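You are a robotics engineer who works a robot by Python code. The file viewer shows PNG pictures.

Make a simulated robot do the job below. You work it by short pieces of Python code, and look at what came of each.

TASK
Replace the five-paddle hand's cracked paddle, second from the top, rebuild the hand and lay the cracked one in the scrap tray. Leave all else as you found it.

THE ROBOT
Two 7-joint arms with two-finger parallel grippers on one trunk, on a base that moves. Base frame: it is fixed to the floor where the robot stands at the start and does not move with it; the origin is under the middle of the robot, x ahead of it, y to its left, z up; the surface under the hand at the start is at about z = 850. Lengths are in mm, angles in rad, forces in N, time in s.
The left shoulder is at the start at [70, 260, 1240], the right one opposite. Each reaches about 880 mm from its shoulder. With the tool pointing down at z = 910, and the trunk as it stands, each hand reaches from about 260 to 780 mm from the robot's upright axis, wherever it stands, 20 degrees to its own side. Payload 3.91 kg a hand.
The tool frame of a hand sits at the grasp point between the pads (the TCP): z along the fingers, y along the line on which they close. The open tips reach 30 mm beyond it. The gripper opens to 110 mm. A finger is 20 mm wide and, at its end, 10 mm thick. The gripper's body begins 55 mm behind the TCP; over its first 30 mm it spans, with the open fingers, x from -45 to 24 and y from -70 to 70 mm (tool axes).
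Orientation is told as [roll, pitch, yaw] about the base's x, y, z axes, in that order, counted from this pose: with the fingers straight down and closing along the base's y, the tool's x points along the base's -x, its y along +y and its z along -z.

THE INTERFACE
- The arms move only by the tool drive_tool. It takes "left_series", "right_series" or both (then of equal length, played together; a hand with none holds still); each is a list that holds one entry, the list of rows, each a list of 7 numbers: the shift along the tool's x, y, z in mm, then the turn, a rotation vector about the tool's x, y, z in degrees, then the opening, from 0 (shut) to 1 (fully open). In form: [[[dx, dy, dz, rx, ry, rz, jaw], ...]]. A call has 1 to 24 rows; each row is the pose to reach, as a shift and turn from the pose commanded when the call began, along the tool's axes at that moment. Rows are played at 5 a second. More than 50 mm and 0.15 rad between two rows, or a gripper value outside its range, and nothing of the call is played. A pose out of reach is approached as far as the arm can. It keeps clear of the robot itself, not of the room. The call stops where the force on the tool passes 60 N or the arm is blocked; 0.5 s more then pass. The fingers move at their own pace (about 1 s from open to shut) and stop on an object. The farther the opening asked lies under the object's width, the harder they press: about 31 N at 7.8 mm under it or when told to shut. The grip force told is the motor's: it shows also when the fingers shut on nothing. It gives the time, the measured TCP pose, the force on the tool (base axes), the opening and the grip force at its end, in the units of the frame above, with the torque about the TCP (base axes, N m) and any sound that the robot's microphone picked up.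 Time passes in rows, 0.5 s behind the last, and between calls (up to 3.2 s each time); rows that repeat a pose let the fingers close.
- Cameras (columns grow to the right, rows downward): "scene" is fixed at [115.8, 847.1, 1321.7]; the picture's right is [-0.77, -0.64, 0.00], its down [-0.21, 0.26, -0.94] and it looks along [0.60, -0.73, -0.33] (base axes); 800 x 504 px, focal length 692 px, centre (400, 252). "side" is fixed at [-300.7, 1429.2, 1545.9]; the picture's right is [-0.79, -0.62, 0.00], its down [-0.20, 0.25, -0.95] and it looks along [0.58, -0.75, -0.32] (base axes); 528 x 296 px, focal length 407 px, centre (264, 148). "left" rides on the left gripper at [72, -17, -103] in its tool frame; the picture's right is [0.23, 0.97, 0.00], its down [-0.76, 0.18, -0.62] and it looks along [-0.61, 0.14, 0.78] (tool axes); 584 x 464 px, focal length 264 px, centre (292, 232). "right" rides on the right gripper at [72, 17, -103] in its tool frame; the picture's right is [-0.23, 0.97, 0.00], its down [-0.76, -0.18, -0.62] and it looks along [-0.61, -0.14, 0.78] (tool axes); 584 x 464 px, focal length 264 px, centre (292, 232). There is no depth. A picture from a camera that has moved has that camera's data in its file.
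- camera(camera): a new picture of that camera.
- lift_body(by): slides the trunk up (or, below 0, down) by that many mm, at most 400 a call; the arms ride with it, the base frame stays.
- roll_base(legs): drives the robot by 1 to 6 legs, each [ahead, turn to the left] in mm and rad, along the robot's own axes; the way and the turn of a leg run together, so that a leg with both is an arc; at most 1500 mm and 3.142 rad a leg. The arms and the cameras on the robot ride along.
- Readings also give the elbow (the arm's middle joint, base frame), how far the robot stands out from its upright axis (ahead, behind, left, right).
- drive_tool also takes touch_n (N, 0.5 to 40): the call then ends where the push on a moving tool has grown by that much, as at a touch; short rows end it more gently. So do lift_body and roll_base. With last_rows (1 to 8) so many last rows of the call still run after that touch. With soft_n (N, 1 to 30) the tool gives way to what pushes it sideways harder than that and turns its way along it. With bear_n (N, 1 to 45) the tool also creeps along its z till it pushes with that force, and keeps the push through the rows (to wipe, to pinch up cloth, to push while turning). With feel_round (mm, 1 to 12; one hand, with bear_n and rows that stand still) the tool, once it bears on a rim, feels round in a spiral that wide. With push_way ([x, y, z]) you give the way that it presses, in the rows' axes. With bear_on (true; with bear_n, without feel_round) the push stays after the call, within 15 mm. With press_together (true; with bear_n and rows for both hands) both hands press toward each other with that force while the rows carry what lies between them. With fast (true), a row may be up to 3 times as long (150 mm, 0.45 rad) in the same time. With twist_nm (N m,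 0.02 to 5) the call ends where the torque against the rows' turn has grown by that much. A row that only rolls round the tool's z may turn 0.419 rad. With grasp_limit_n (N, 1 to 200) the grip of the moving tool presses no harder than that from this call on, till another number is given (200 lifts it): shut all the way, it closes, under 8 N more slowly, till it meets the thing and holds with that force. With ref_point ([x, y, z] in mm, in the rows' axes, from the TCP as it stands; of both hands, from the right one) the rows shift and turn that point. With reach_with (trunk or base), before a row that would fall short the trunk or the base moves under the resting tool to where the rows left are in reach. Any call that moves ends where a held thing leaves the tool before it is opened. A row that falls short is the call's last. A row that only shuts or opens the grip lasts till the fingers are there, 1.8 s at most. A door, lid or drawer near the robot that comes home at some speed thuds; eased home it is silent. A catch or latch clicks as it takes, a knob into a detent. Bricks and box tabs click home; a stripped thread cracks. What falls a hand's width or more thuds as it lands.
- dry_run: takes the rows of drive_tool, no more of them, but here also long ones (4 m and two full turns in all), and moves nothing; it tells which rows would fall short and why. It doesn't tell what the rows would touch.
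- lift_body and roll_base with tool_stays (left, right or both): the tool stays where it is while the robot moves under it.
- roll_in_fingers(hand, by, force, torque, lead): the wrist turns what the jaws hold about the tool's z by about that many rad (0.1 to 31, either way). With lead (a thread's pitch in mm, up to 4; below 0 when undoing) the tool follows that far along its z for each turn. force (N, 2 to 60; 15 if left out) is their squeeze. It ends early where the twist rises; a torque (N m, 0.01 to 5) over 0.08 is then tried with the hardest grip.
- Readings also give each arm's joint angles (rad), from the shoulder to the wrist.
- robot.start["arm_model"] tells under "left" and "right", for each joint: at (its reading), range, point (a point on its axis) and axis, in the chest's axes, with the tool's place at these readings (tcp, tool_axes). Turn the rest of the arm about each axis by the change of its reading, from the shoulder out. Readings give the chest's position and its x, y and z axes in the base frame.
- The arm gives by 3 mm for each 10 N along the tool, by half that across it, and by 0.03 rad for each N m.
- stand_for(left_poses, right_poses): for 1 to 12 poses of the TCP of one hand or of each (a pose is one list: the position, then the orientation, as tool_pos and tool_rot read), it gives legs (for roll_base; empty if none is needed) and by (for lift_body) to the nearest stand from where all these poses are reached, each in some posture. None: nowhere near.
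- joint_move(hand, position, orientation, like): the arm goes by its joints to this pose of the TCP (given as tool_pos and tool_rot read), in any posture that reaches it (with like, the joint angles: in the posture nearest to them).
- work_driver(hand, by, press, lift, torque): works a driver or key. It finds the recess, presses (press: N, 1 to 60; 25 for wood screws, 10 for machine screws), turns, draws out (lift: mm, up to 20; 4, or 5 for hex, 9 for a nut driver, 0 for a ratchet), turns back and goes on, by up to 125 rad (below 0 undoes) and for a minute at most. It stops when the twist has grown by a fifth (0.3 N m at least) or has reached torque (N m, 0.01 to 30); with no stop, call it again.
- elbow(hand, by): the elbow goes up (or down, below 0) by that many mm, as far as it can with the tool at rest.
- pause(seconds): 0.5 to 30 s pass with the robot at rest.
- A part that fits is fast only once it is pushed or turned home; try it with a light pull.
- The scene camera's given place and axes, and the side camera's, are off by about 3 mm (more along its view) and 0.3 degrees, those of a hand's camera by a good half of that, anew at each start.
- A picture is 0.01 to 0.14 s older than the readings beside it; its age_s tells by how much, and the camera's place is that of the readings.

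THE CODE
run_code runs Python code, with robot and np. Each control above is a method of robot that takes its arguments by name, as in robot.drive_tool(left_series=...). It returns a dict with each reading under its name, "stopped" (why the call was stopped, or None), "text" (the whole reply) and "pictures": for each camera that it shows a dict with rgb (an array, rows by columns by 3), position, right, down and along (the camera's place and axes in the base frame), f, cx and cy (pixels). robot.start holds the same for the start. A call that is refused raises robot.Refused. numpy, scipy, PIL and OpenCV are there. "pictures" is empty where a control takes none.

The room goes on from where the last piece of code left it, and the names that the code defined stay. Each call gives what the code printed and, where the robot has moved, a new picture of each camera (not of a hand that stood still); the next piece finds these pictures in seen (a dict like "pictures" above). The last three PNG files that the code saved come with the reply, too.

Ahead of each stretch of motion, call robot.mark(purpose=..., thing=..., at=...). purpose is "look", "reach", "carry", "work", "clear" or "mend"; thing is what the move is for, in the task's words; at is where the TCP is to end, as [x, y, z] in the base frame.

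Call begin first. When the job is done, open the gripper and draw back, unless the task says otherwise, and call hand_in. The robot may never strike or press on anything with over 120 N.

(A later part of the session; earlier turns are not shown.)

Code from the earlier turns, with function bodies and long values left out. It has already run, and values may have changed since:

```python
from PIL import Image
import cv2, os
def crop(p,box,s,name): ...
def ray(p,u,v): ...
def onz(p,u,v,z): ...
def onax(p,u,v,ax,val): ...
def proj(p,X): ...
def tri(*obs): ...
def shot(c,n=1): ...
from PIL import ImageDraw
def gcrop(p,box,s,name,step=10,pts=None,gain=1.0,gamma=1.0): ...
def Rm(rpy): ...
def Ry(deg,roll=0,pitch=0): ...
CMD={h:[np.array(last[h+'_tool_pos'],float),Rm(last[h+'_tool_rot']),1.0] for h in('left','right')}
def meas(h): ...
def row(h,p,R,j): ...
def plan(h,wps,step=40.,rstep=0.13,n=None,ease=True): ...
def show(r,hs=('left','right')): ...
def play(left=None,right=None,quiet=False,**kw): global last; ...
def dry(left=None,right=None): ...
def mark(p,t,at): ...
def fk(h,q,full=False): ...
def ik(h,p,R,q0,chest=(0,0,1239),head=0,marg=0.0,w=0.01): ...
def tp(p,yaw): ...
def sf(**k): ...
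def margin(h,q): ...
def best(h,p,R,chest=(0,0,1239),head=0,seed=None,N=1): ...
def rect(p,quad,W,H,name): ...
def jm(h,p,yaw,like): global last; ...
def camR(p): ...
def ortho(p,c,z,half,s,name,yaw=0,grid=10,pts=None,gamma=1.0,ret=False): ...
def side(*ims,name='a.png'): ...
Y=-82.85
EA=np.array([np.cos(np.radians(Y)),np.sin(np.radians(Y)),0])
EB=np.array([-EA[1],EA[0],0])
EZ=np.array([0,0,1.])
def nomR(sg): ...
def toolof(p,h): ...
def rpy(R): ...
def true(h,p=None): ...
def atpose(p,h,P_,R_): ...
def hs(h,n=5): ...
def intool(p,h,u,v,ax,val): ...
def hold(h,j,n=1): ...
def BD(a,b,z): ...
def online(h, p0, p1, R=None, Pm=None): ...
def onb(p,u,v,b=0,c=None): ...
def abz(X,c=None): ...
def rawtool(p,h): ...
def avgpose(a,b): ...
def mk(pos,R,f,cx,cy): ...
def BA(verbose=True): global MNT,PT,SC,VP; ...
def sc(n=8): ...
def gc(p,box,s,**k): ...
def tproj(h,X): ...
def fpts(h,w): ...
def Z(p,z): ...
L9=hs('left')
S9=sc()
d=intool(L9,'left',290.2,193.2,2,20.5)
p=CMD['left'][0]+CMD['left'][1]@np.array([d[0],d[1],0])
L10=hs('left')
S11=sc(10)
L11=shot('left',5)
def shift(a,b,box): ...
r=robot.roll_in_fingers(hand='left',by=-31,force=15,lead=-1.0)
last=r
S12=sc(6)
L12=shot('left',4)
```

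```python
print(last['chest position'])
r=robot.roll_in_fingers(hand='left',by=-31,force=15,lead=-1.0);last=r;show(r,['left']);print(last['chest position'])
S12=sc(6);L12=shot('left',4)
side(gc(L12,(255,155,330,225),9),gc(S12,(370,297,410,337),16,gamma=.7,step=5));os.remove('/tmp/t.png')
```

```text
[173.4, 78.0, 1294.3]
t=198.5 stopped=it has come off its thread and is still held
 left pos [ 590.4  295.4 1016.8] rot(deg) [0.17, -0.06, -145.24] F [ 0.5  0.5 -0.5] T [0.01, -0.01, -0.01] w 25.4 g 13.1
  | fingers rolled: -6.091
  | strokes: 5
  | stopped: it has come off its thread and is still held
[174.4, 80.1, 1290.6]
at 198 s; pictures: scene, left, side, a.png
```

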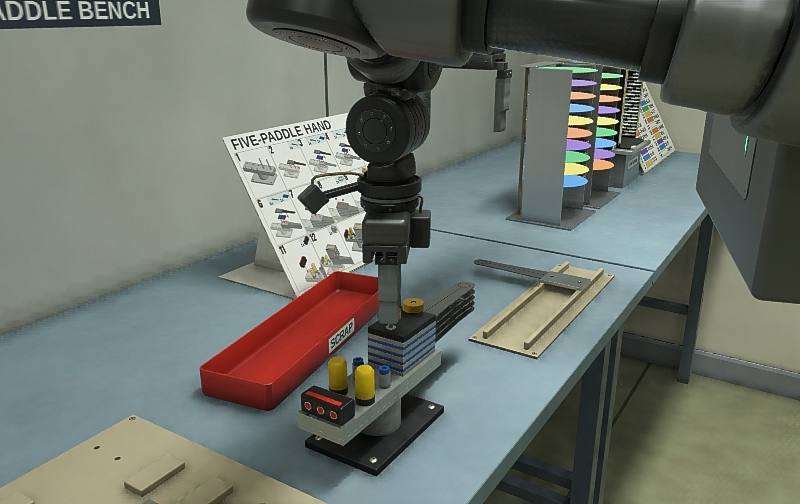

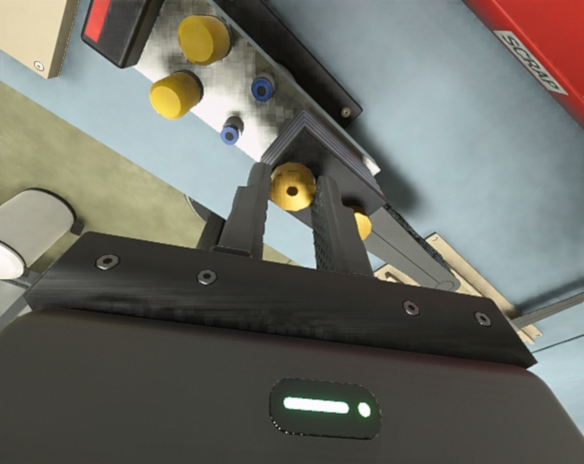

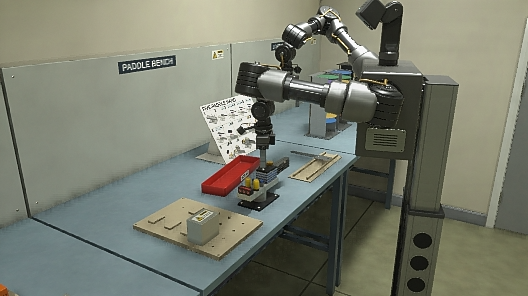

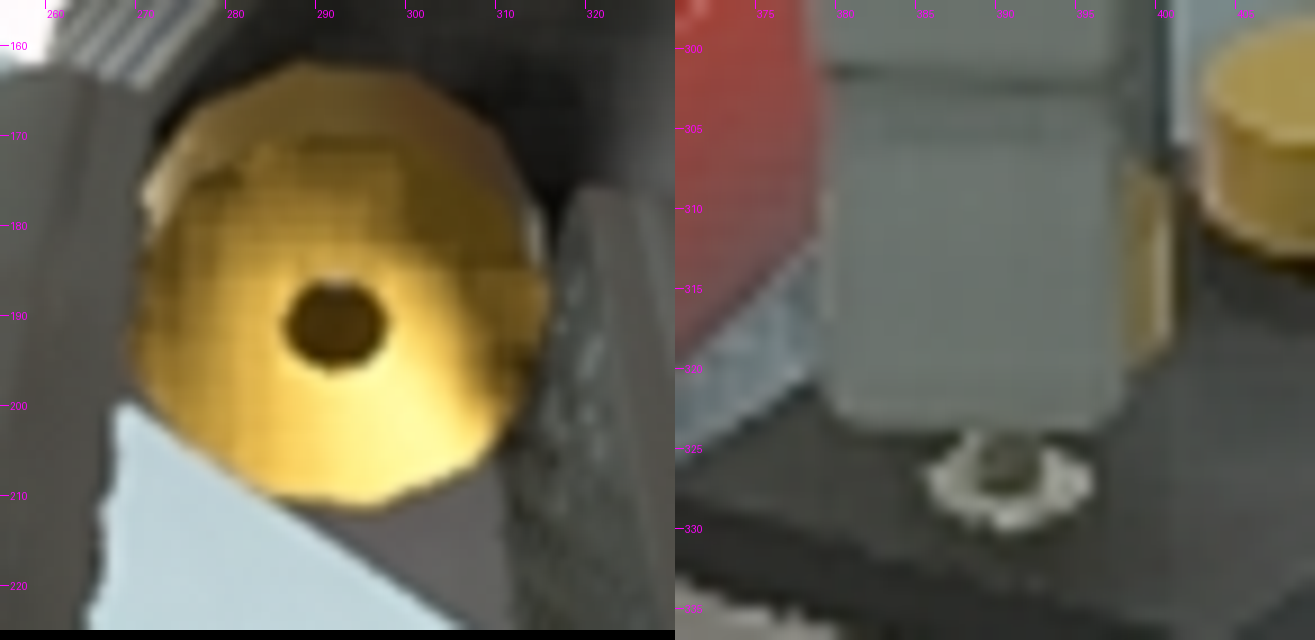

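```python
def gc(p,box,s,**k):
    gcrop(p,box,s,'/tmp/t.bmp',**k);return Image.open('/tmp/t.bmp').copy()
def resync(h,jaw=None,level=True):
    a=avgpose(rawtool(shot(h),h),meas(h));e=rpy(a[1]);print(h,'resync',a[0],e)
    CMD[h]=[a[0],Ry(e[2]) if level else a[1],CMD[h][2] if jaw is None else jaw/110];return e[2]
yw=resync('left',18)
Lnut1=hs('left');p0=CMD['left'][0].copy()
NB1=BD(-103,-48,902)
mark('carry','rear thumb nut',NB1)
s=[(p0+[0,0,z],Ry(yw),18/110) for z in (3,9)]
CM=CMD['left'];CMD['left']=[s[-1][0],s[-1][1],s[-1][2]]
s+=plan('left',[(p0+[0,0,22],None,None),([570,390,1040],None,None),(NB1+[2,-14,70],None,None),(NB1+[0,0,10],None,None)],step=42)
CMD['left']=CM
play(left=s)
L13=hs('left')
r=play(left=[(NB1+[0,0,z],Ry(yw),18/110) for z in (6,3,0,-3,-6)],touch_n=2.5)
online('left',NB1+[0,0,10],NB1,Ry(yw))
L14=hs('left');side(gc(L13,(240,130,350,240),6),gc(L14,(240,130,350,240),6))
```

```text
left resync [ 591.39  295.72 1015.77] [   0.12   -0.07 -145.29]
t=201.3 stopped=None
 left pos [523.7 539.1 913.5] rot(deg) [0.17, -0.06, -145.24] F [-0.6  0.9 -0.2] T [-0.03, -0.02, -0.01] w 24.7 g 30.2
  | left joints allow a turn about the tool's z of: [2.793, -3.316]
t=202.8 stopped=stopped in row 5 (left hand): the force on the tool changed by as much as was asked; the commanded pose now lies on the row's line, as far along as the tool got
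 left pos [523.3 538.9 903.1] rot(deg) [0.23, -0.17, -145.24] F [ 1.2 -0.1  0.2] T [0.02, -0.01, -0.01] w 24.7 g 29.8
  | left joints allow a turn about the tool's z of: [2.793, -3.316]
  | stopped in row 5 (left hand): the force on the tool changed by as much as was asked; the commanded pose now lies on the row's line, as far along as the tool got
cmd now [523.78 539.55 903.1 ]
at 203 s; pictures: scene, left, side, a.png
```

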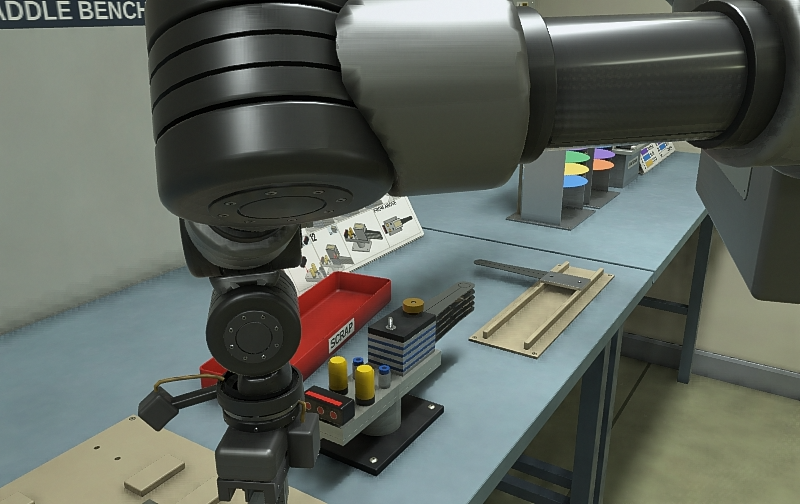

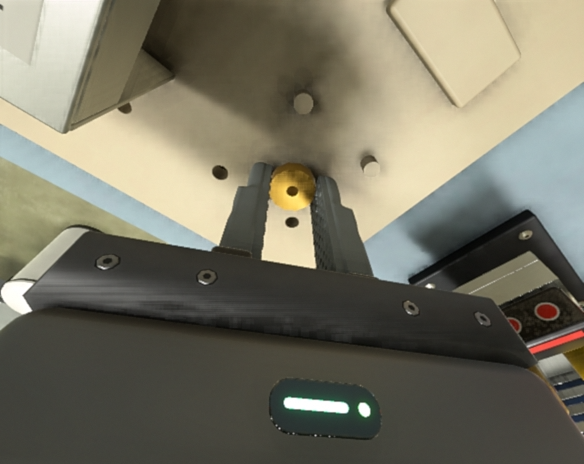

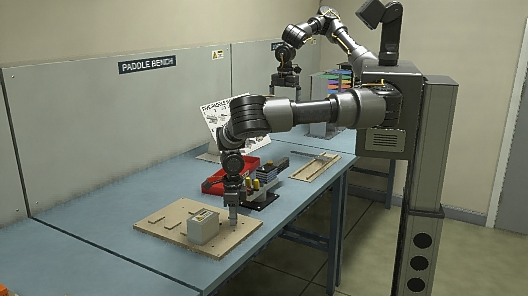

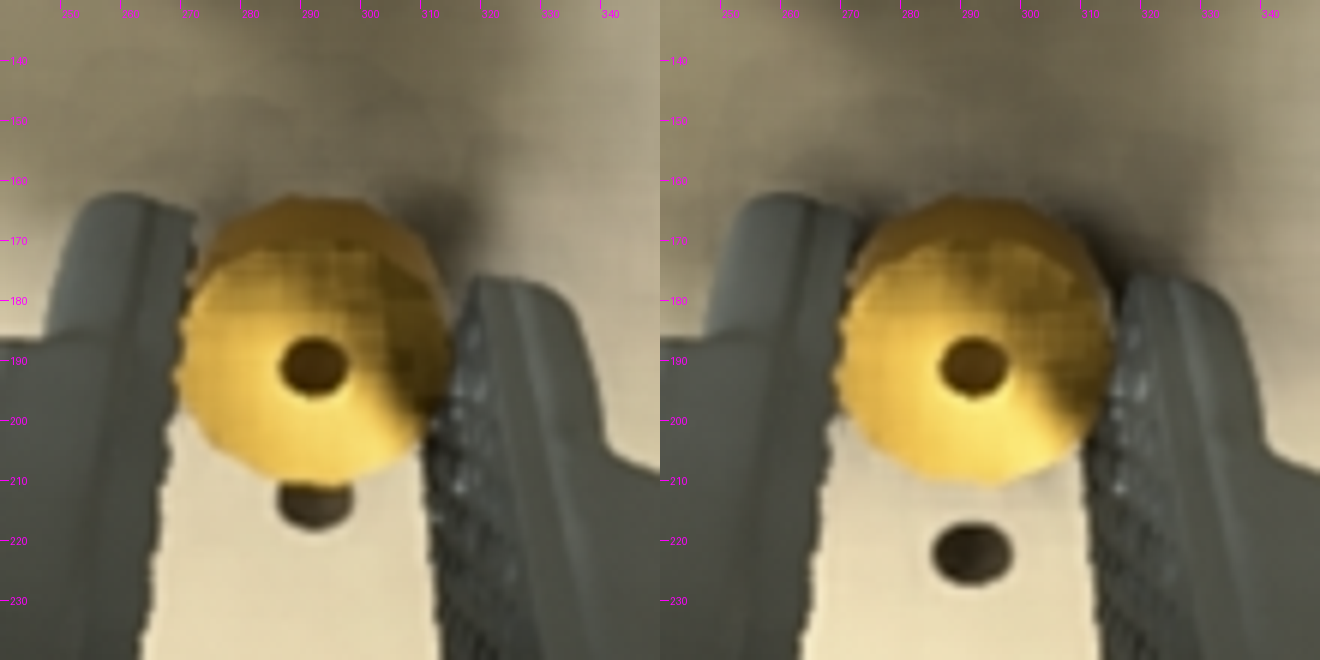

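```python
Sp1=sc(10);NB1z=CMD['left'][0].copy();YW1=yw
mark('clear','rear thumb nut',NB1z+[0,0,30])
play(left=hold('left',36,1),quiet=True);Lnb1=hs('left')
NF=np.array([597.0,245.3,0])
mark('reach','front thumb nut',Z(NF,1005))
play(left=plan('left',[(NB1z+[0,0,30],None,36),(NB1z+[8,-30,100],None,36),([580,350,1045],None,36),(Z(NF,1035)+[0,8,0],None,36),(Z(NF,1022),None,36)],step=42))
L15=hs('left')
side(gc(L15,(200,110,360,240),6,pts=proj(L15,[PT['nutR'],PT['nutF']])),gc(Sp1,(372,300,412,340),14,gamma=.7,step=5))
```

```text
t=206.0 stopped=None
 left pos [ 596.5  245.2 1020.6] rot(deg) [0.17, -0.06, -145.24] F [-0.4 -1.  -0.3] T [0.0, -0.02, -0.01] w 35.9 g 0.1
  | left joints allow a turn about the tool's z of: [3.665, -2.618]
at 206 s; pictures: scene, left, side, a.png
```

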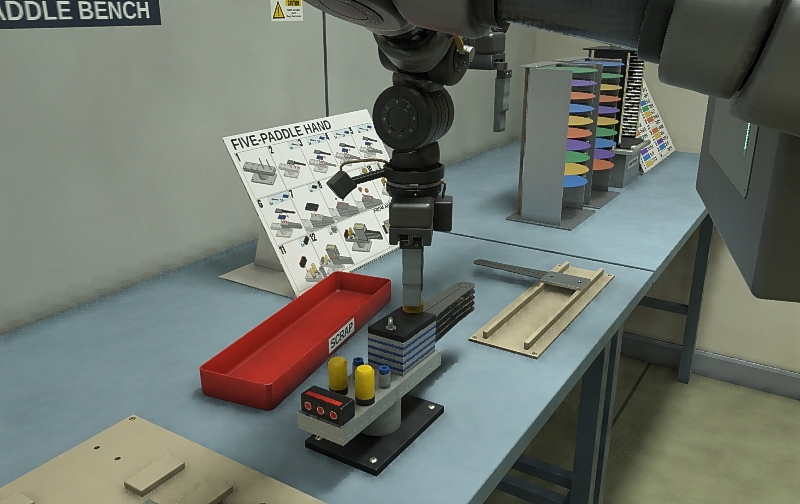

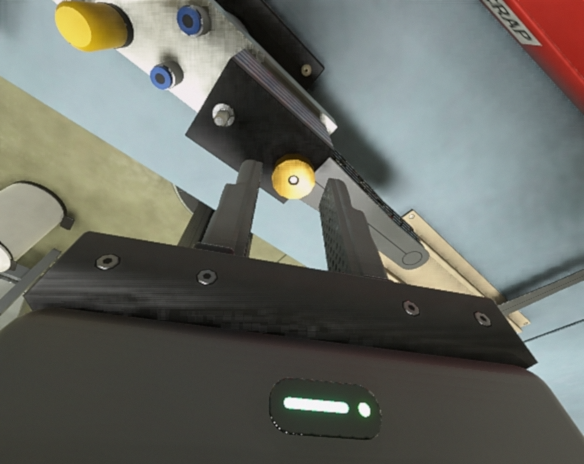

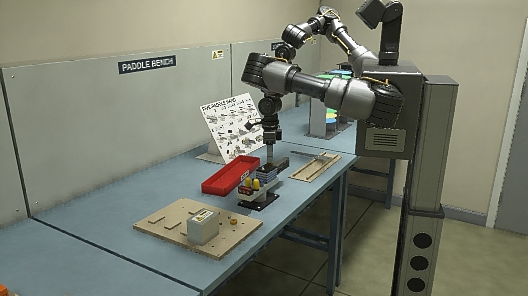

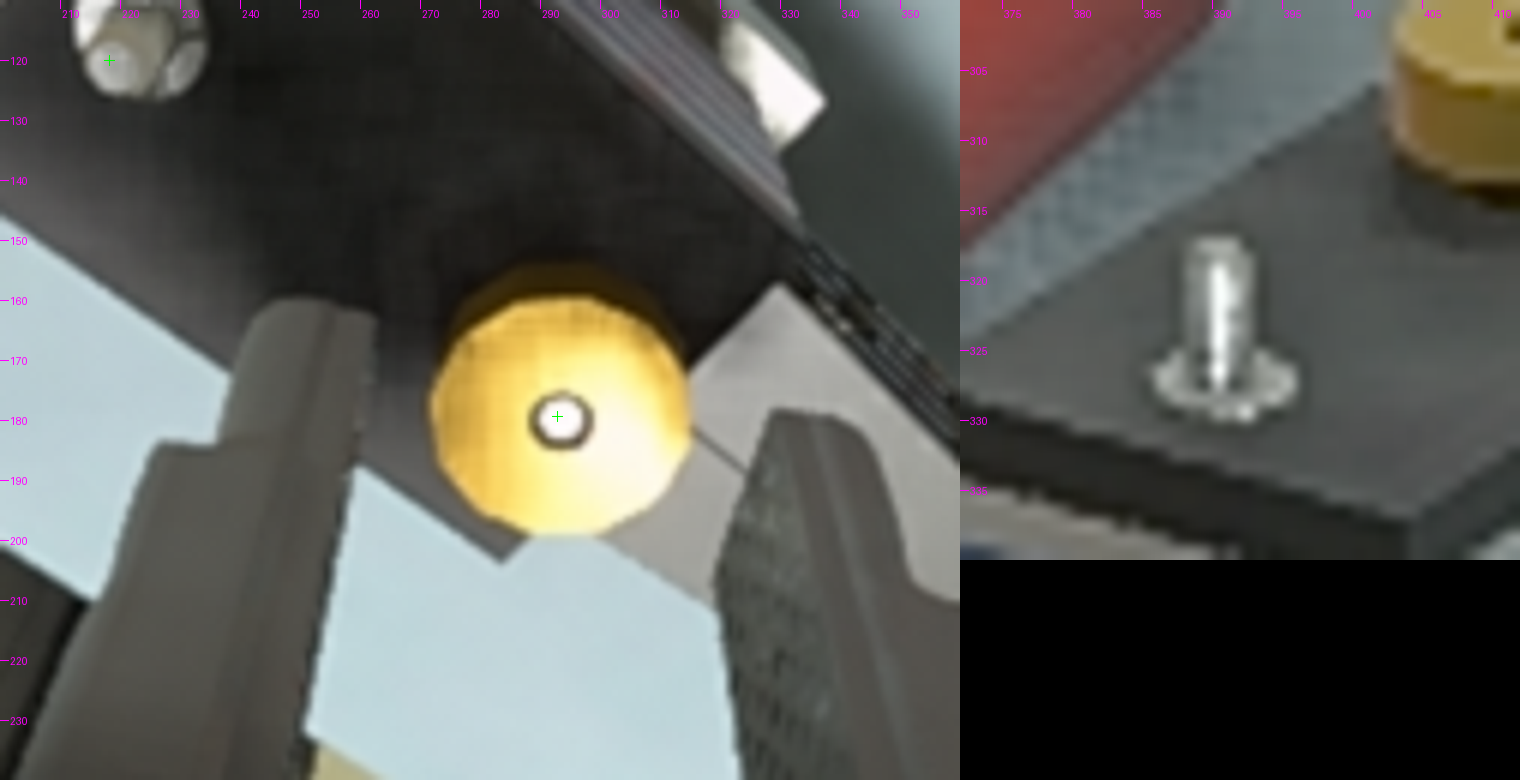

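```python
d=intool(L15,'left',293.5,180.1,2,1022-984.6-.5);print(d)
p=Z(CMD['left'][0]+CMD['left'][1]@np.array([d[0],d[1],0]),1004.5);print(p);NFg=p.copy()
play(left=plan('left',[(p,None,36)],n=3))
L16=hs('left')
mark('work','front thumb nut',p+[0,0,6])
r=robot.roll_in_fingers(hand='left',by=-31,force=20,lead=-1.0);last=r;show(r,['left'])
S12=sc(6);L12=shot('left',4)
side(gc(L16,(255,155,330,225),7),gc(L12,(255,155,330,225),7),gc(S12,(393,282,433,322),12,gamma=.7,step=5))
```

```text
[ 0.09  0.74 36.9 ]
[ 597.49  244.74 1004.5 ]
t=206.9 stopped=None
 left pos [ 597.5  244.4 1004.3] rot(deg) [0.17, -0.06, -145.24] F [-1.  -0.4  0.1] T [0.0, 0.03, -0.01] w 35.9 g 0.1
  | left joints allow a turn about the tool's z of: [3.665, -2.618]
t=277.1 stopped=None
 left pos [ 597.3  244.4 1007.5] rot(deg) [0.17, -0.34, -15.36] F [ 0.  -0.3 -0.1] T [-0.01, -0.01, -0.01] w 37.4 g 0.0
  | fingers rolled: -17.977
  | strokes: 7
at 277 s; pictures: scene, left, side, a.png
```

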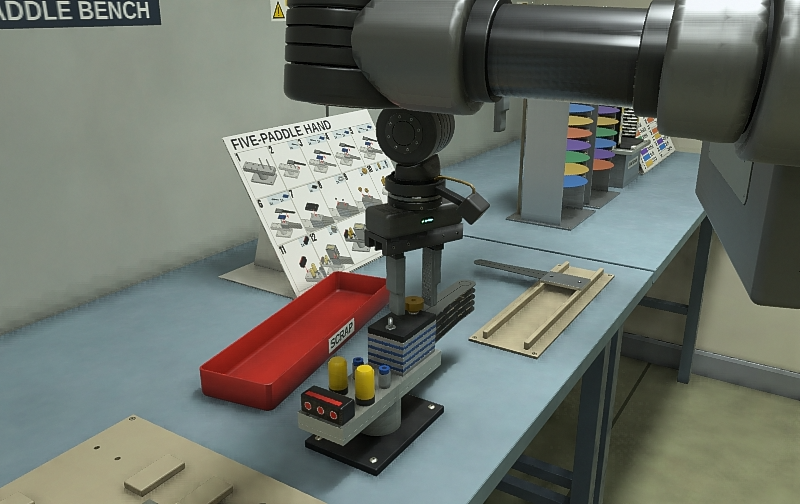

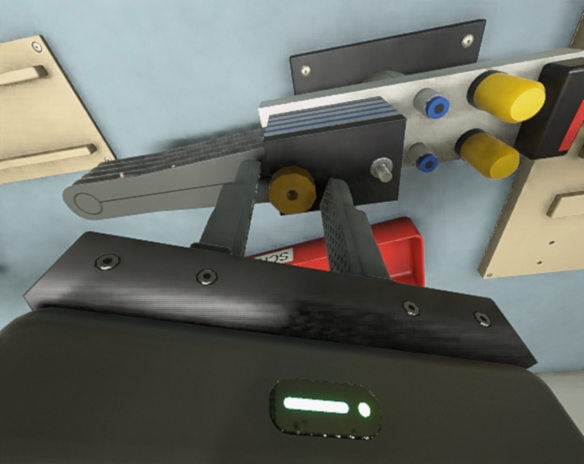

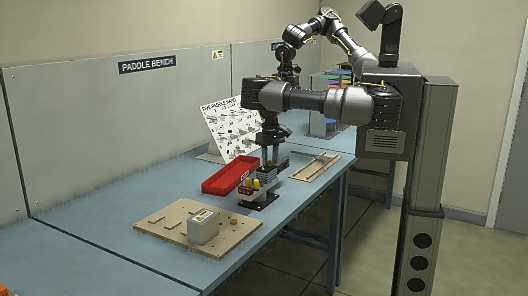

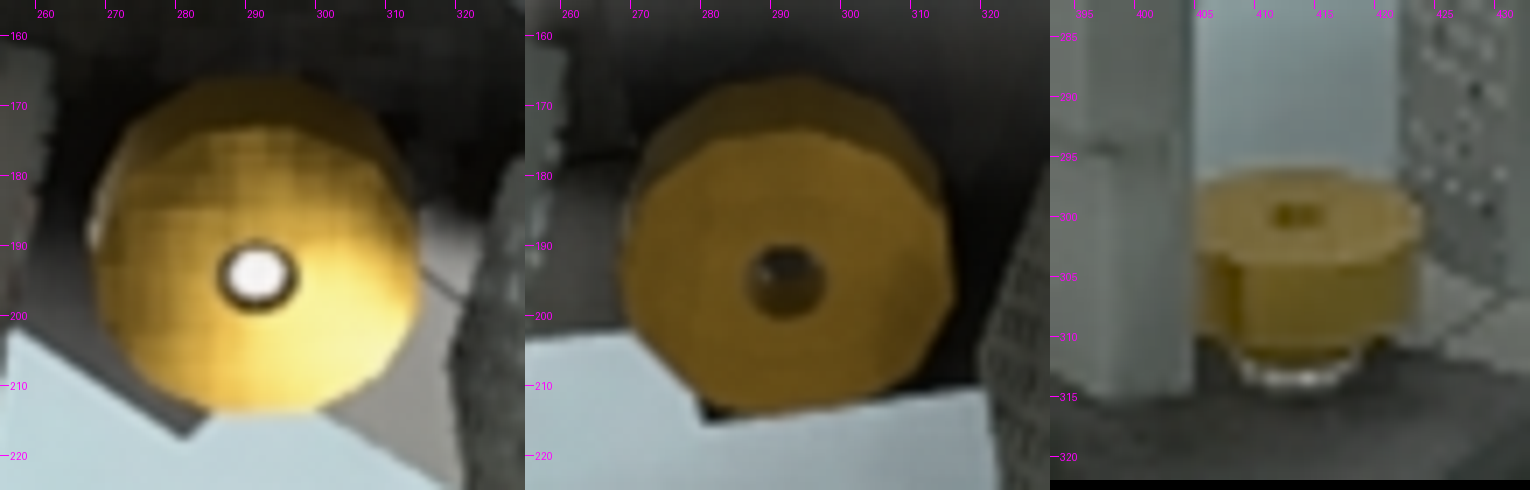

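```python
Lside=L12;Lside_pose=avgpose(rawtool(L12,'left'),meas('left'))
for i in range(2):
    r=robot.roll_in_fingers(hand='left',by=-31,force=15,lead=-1.0);last=r;show(r,['left'])
    if r['stopped']:break
S12=sc(6);L12=shot('left',4);print(last['chest position'])
side(gc(L12,(255,155,330,225),7),gc(S12,(393,282,433,322),12,gamma=.7,step=5))
```

```text
t=332.2 stopped=it has come off its thread and is still held
 left pos [ 597.4  243.6 1013.9] rot(deg) [0.34, -0.17, -15.81] F [-0.7 -0.1 -0.1] T [0.04, 0.01, 0.02] w 23.7 g 14.2
  | fingers rolled: -12.566
  | strokes: 5
  | stopped: it has come off its thread and is still held
[173.3, 79.2, 1276.7]
at 332 s; pictures: scene, left, side, a.png
```

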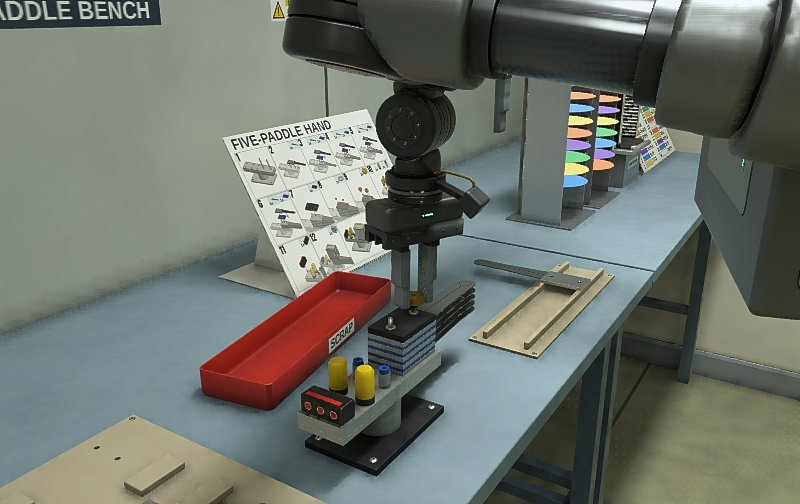

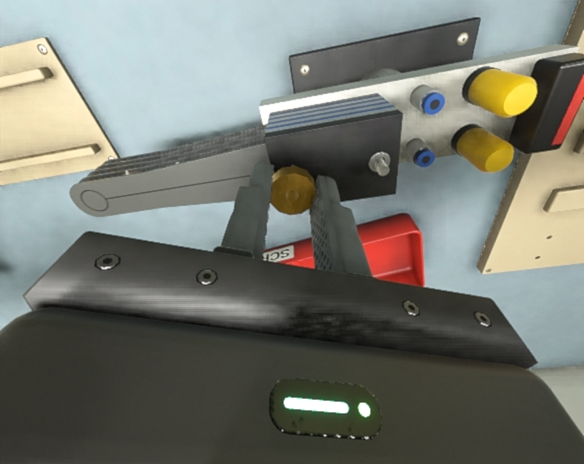

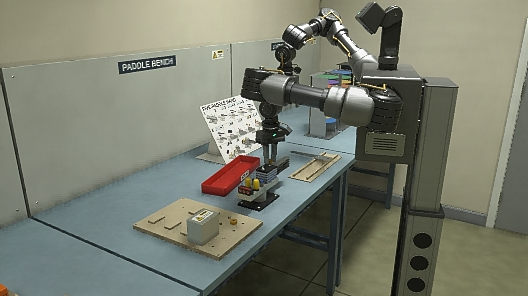

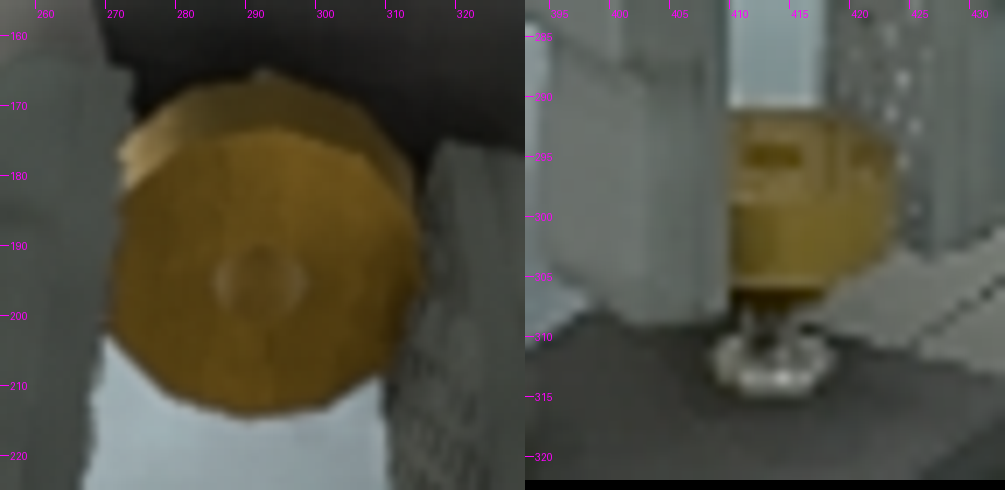

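```python
def pre(h,rows,wps,**k):
    CM=CMD[h];CMD[h]=[rows[-1][0],rows[-1][1],rows[-1][2]]
    s=list(rows)+plan(h,wps,**k);CMD[h]=CM;return s
yw=resync('left',17)
Lnut2=hs('left');p0=CMD['left'][0].copy()
NB2=BD(-108,-97,898)
mark('carry','front thumb nut',NB2)
s=pre('left',[(p0+[0,0,z],Ry(yw),17/110) for z in (3,10)],[(p0+[0,0,26],None,None),([565,380,1040],Ry(-55),None),(NB2+[2,-10,80],Ry(Y+4),None),(NB2+[0,0,10],Ry(Y),None)],step=42)
play(left=s)
r=play(left=[(NB2+[0,0,z],Ry(Y),17/110) for z in (6,3,0,-3,-6)],touch_n=2.5)
online('left',NB2+[0,0,10],NB2,Ry(Y))
L17=hs('left');Sp2=sc(12);R17=hs('right')
side(gc(L17,(240,130,350,240),6),gc(Sp2,(360,290,445,385),9,gamma=.7,step=5))
```

```text
left resync [ 597.67  244.06 1012.98] [  0.35  -0.15 -15.8 ]
t=335.6 stopped=None
 left pos [523.7 490.7 910.5] rot(deg) [0.06, 0.46, -82.62] F [ 0.8  0.  -0.3] T [0.02, 0.02, -0.01] w 23.3 g 24.2
  | left joints allow a turn about the tool's z of: [4.014, -2.094]
t=337.1 stopped=stopped in row 5 (left hand): the force on the tool changed by as much as was asked; the commanded pose now lies on the row's line, as far along as the tool got
 left pos [524.6 492.  899.4] rot(deg) [0.17, 0.46, -82.56] F [ 0.9  0.1 -0.2] T [0.02, 0.02, -0.01] w 23.3 g 24.1
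  | left joints allow a turn about the tool's z of: [4.014, -2.094]
  | stopped in row 5 (left hand): the force on the tool changed by as much as was asked; the commanded pose now lies on the row's line, as far along as the tool got
cmd now [524.91 490.31 899.4 ]
at 337 s; pictures: scene, left, side, a.png
```

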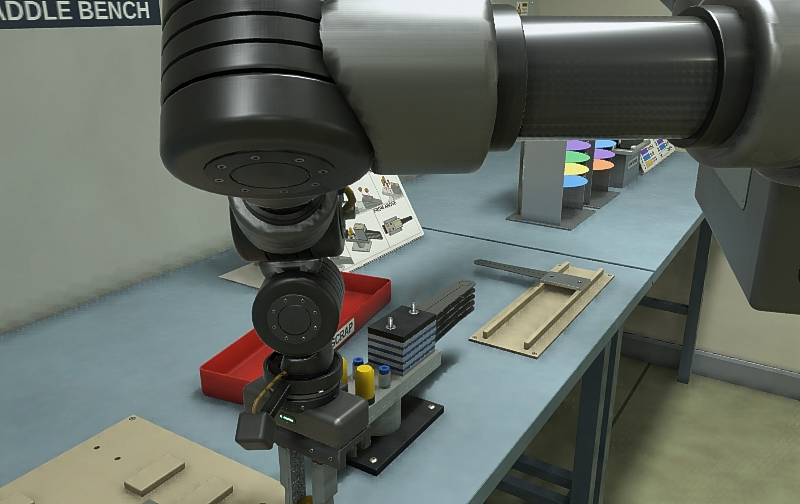

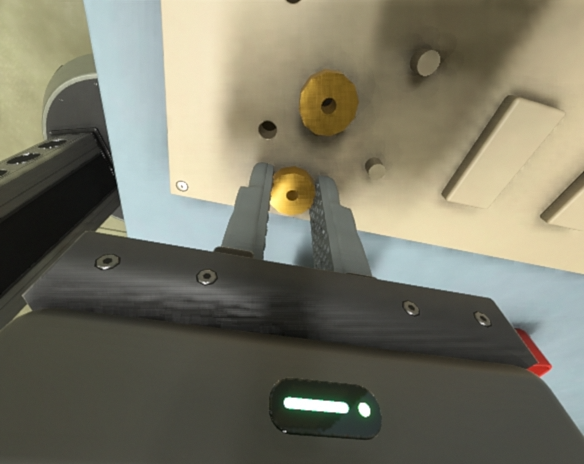

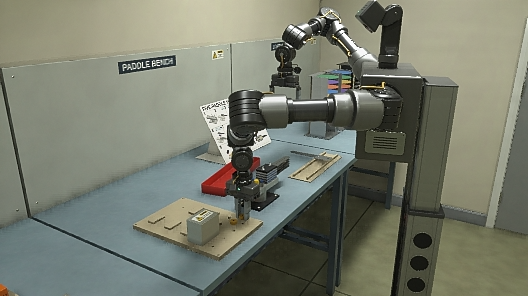

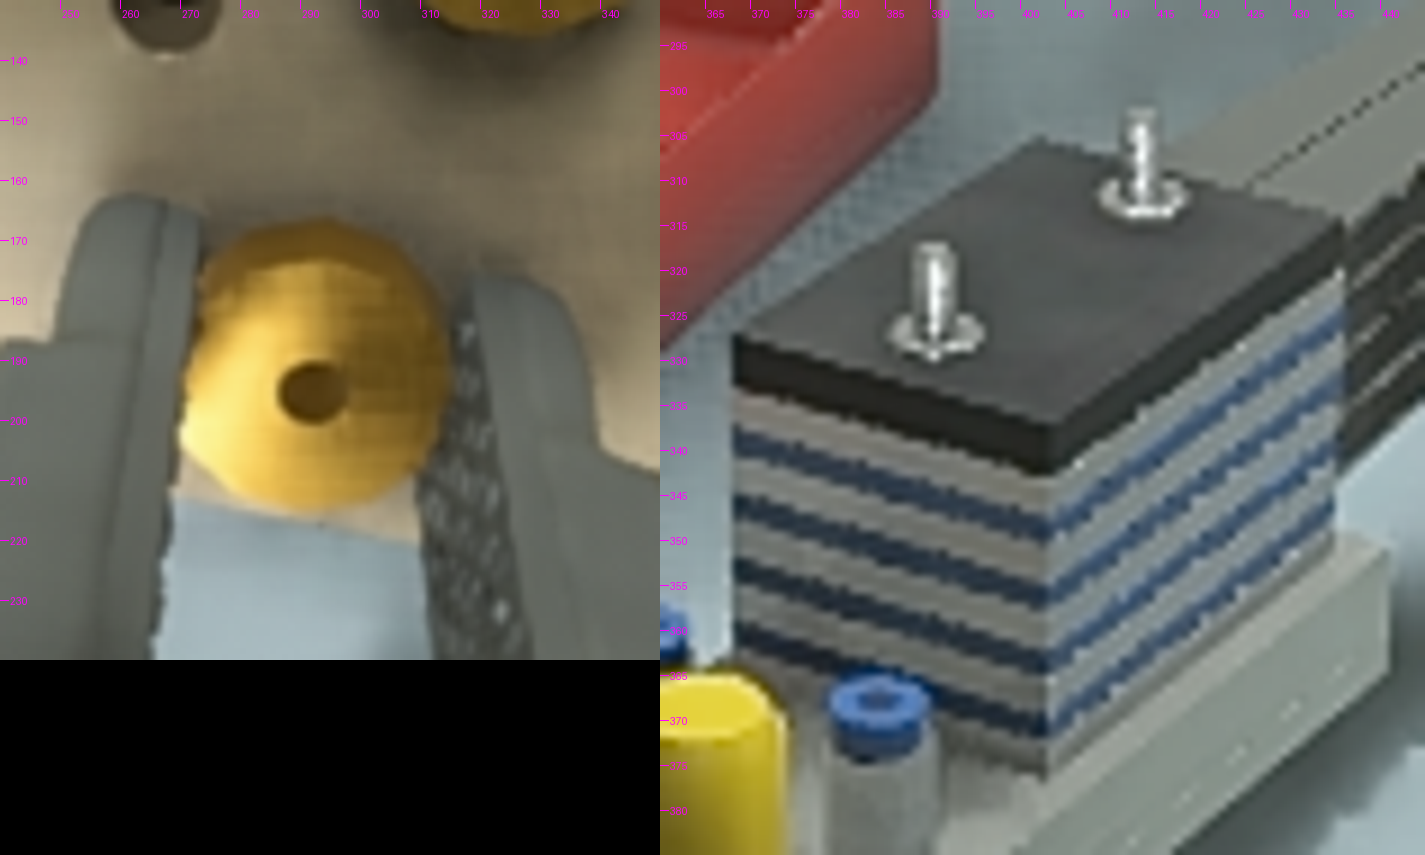

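```python
NB2z=CMD['left'][0].copy()
a=avgpose(rawtool(L17['raw'],'left'),meas('left'));print(a[0],rpy(a[1]))
CMD['left'][1]=a[1]
mark('clear','front thumb nut',NB2z+[0,0,30])
play(left=hold('left',34,1),quiet=True);Lnb2=hs('left')
SCn=np.array([594.4,270.1,0])
mark('reach','clamp plate, top paddle and spacer',Z(SCn,982.5))
play(left=plan('left',[(NB2z+[0,0,30],Ry(Y),34),(NB2z+[6,-20,105],None,46),([580,360,1042],None,58),(Z(SCn,1030)+[0,8,0],None,58),(Z(SCn,1015),None,58)],step=42))
L18=hs('left',6);true('left')
gcrop(L18,(220,60,370,260),6,'a.png',gamma=.75)
def vface(p,b,name=None,s=10,a0=-45,a1=45,z0=915,z1=990,c=None,gamma=.7):
    c=SCn if c is None else c
    A=a0+(np.arange(int((a1-a0)*s))+.5)/s;Zs=z1-(np.arange(int((z1-z0)*s))+.5)/s
    X=Z(c,0)+b*EB+A[None,:,None]*EA+Zs[:,None,None]*EZ
    uv=proj(p,X.reshape(-1,3)).reshape(len(Zs),len(A),2).astype(np.float32)-.5
    raw=cv2.remap(p['rgb'],uv[...,0],uv[...,1],cv2.INTER_CUBIC)
    im=Image.fromarray((255*(raw/255.)**gamma).astype(np.uint8));d=ImageDraw.Draw(im,'RGBA')
    for z in range(int(z0),int(z1)+1):
        y=(z1-z)*s;d.line([(0,y),(14 if z%5==0 else 6,y)],fill=(255,0,255))
        if z%5==0:d.text((16,y-5),str(z),fill=(255,0,255));d.line([(0,y),(im.width,y)],fill=(255,0,255,40))
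    for a in range(int(np.ceil(a0/10))*10,int(a1),10): d.text(((a-a0)*s+2,2),str(a),fill=(255,0,255));d.line([((a-a0)*s,0),((a-a0)*s,im.height)],fill=(255,0,255,40))
    if name: im.save(name)
    return im,raw,A,Zs
im,raw,A,Zs=vface(Sp2,-24,'b.png')
prof=raw[:,(A>-28)&(A<28)].astype(float).mean(1);bl=prof[:,2]-prof[:,0]
th=(bl.max()+np.median(bl[(Zs>921)&(Zs<960)]))/2*0+ (np.percentile(bl[(Zs>921)&(Zs<960)],10)+np.percentile(bl[(Zs>921)&(Zs<960)],90))/2
print('blue edges',Zs[1:][np.diff((bl>th).astype(int))!=0])
g=prof.mean(1);print('bright',[(round(z,1),int(v)) for z,v in zip(Zs,g) if 955<z<972][::8])
```

```text
[524.58 491.99 898.79] [  0.18   0.5  -82.57]
t=340.7 stopped=None
 left pos [ 593.7  270.1 1013.7] rot(deg) [0.0, 0.06, -82.79] F [0.5 0.  0.1] T [-0.02, 0.0, -0.05] w 58.2 g 0.1
  | left joints allow a turn about the tool's z of: [4.712, -1.571]
left cam-derived [ 592.45  272.18 1015.28] [ -0.14   0.16 -83.03]  cmd [ 594.4  270.1 1015. ] [  0.     0.   -82.85]
blue edges [956.65 951.95 947.05 942.45 938.05 932.95 928.05 924.05]
bright [(np.float64(972.0), 58), (np.float64(971.2), 58), (np.float64(970.4), 58), (np.float64(969.6), 51), (np.float64(968.8), 36), (np.float64(968.0), 26), (np.float64(967.2), 26), (np.float64(966.4), 29), (np.float64(965.6), 30), (np.float64(964.8), 28), (np.float64(964.0), 24), (np.float64(963.2), 21), (np.float64(962.4), 37), (np.float64(961.6), 75), (np.float64(960.8), 107), (np.float64(960.0), 109), (np.float64(959.2), 99), (np.float64(958.4), 99), (np.float64(957.6), 104), (np.float64(956.8), 100), (np.float64(956.0), 83), (np.float64(955.2), 64)]
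at 341 s; pictures: scene, left, side, a.png, b.png
```

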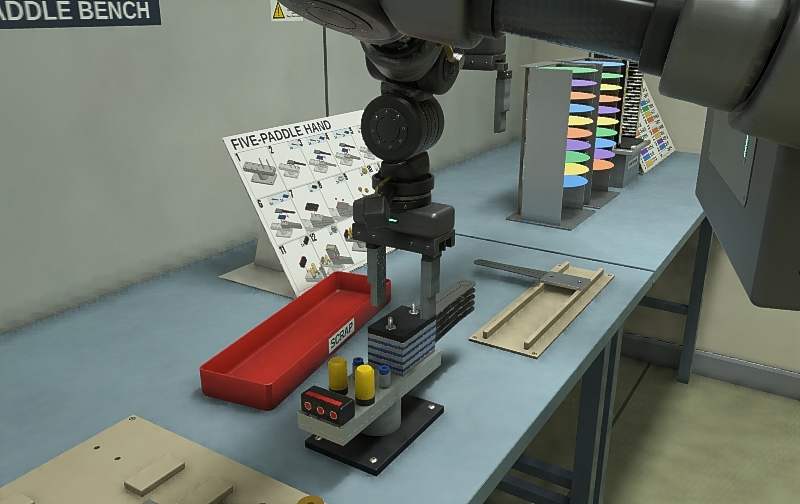

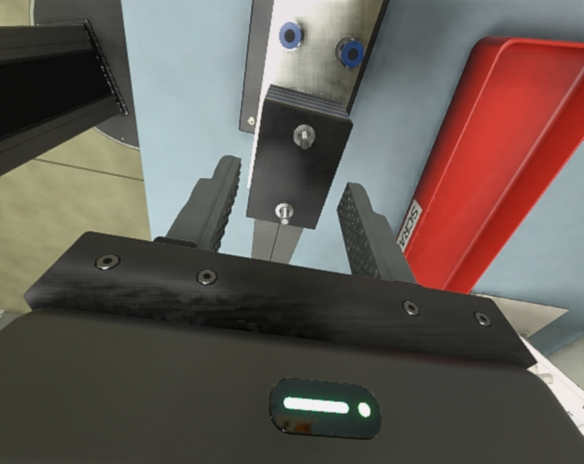

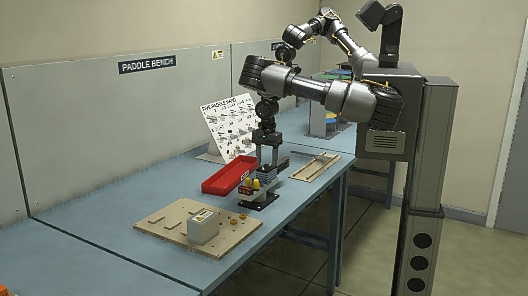

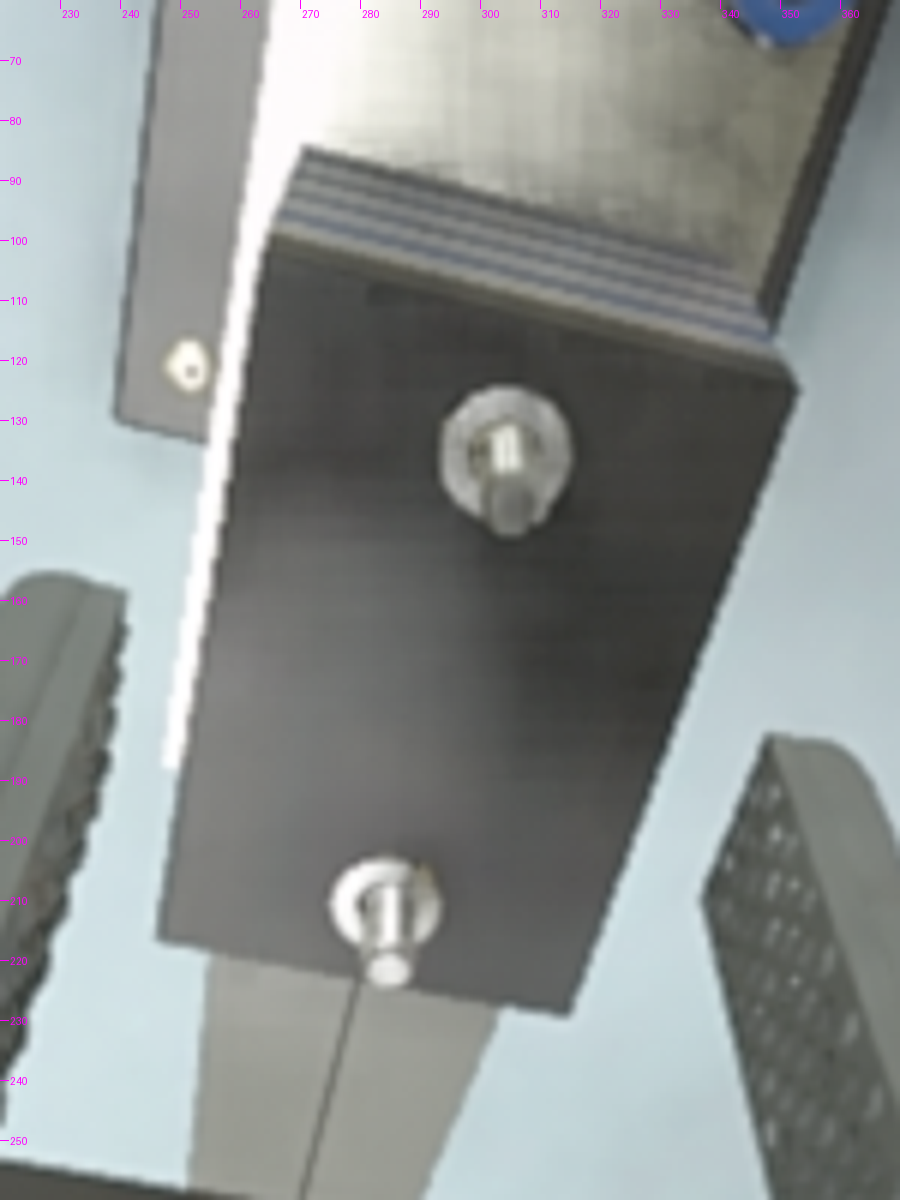

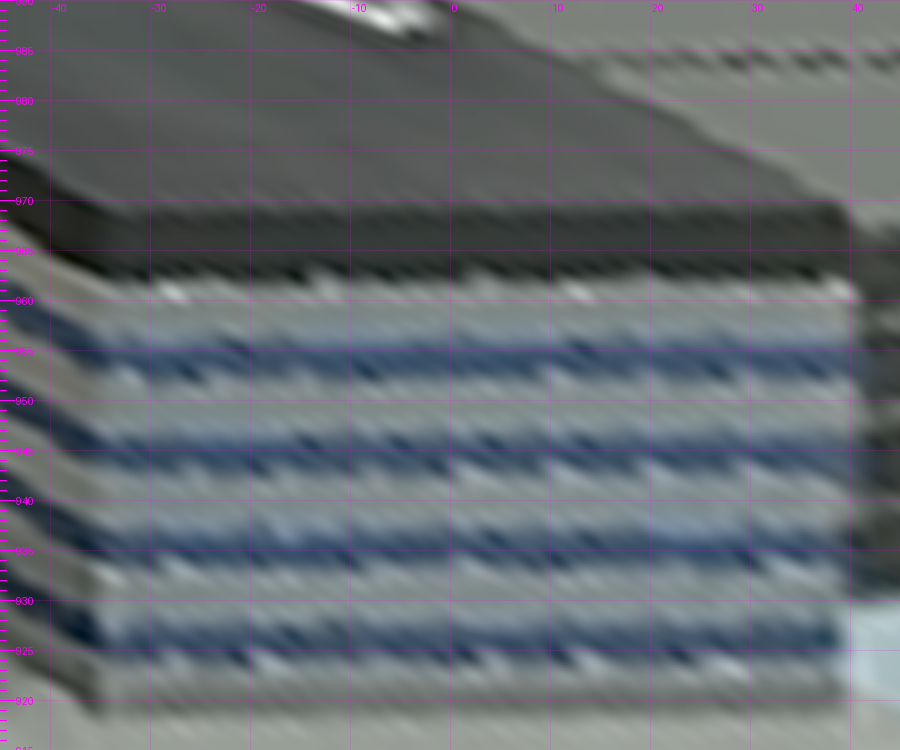

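```python
cor=[(263.5,102),(353,124),(315,229.5),(246,216.7)]
for zt in (44,45,46,47):
    Q=np.array([intool(L18,'left',u,v,2,zt) for u,v in cor])
    pins=np.array([intool(L18,'left',u,v,2,zt-14.6) for u,v in[(304.8,144.8),(284.8,221.5)]])
    ws=np.array([intool(L18,'left',u,v,2,zt-1.6) for u,v in[(304.3,135.8),(284.3,211)]])
    print(zt,Q[:,:2].tolist() and np.round(Q[:,:2],2).tolist(),'mid',Q.mean(0)[:2],'\n   pins',np.round(pins[:,:2],2).tolist(),'washers',np.round(ws[:,:2],2).tolist())
ortho(L18,SCn,969.3,(50,35),12,'a.png',Y,gamma=.75);
S18=sc(10);gcrop(S18,(360,280,450,380),10,'b.png',gamma=.7,pts=proj(SC,[CMD['left'][0]+Ry(Y)@np.array([x,y*29.1,30]) for x in(9.5,-9.5) for y in(1,-1)]))
```

```text
44 [[35.71, -23.4], [35.97, 24.85], [-37.43, 25.27], [-37.52, -23.3]] mid [-0.82  0.85] 
   pins [[24.34, 0.77], [-24.87, 1.13]] washers [[24.5, 0.96], [-25.98, 0.76]]
45 [[35.47, -23.44], [35.73, 25.13], [-38.17, 25.56], [-38.26, -23.35]] mid [-1.31  0.97] 
   pins [[23.99, 0.9], [-25.6, 1.27]] washers [[24.18, 1.08], [-26.65, 0.88]]
46 [[35.24, -23.49], [35.5, 25.41], [-38.91, 25.84], [-39.0, -23.39]] mid [-1.79  1.09] 
   pins [[23.64, 1.03], [-26.32, 1.41]] washers [[23.86, 1.2], [-27.32, 1.0]]
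47 [[35.0, -23.54], [35.26, 25.7], [-39.65, 26.13], [-39.73, -23.44]] mid [-2.28  1.21] 
   pins [[23.29, 1.17], [-27.05, 1.54]] washers [[23.55, 1.33], [-27.99, 1.12]]
at 341 s; pictures: a.png, b.png
```

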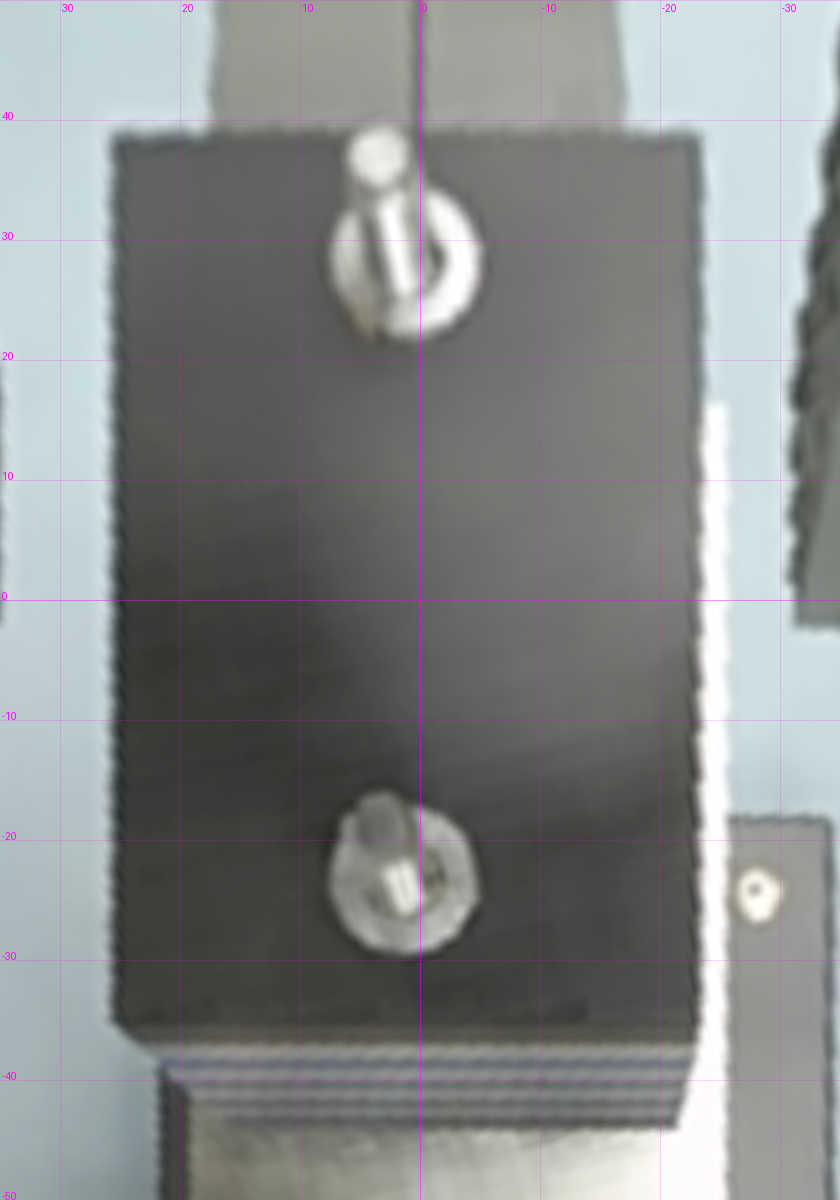

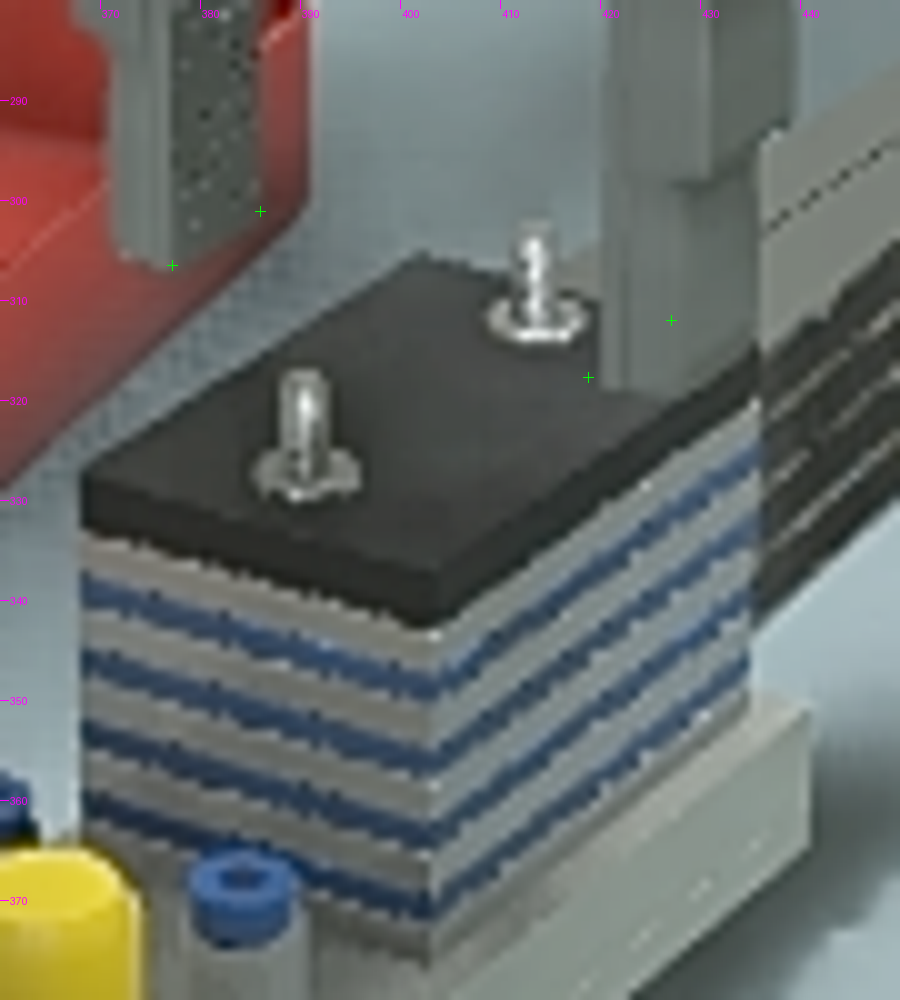

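```python
G1=Z(SCn+(1.3+7)*EA+1.0*EB,983.8);print(G1)
mark('reach','clamp plate, top paddle and spacer',G1)
play(left=plan('left',[(Z(G1,1000),None,58),(G1,None,58)],step=14))
L19=hs('left',6);S19=sc(10)
Q=np.array([intool(L19,'left',u,v,2,14) for u,v in [(0,0)]])
ortho(L19,G1,969.8,(50,35),10,'a.png',Y,gamma=.75);
gcrop(S19,(365,300,450,380),12,'b.png',gamma=.7,step=5)
```

```text
[596.43 261.99 983.8 ]
t=341.7 stopped=None
 left pos [594.5 263.7 984.1] rot(deg) [-0.11, 0.06, -82.79] F [-0.3  0.5 -0.7] T [0.02, -0.02, 0.02] w 58.2 g 0.1
  | left joints allow a turn about the tool's z of: [4.712, -1.571]
at 342 s; pictures: scene, left, side, a.png, b.png
```

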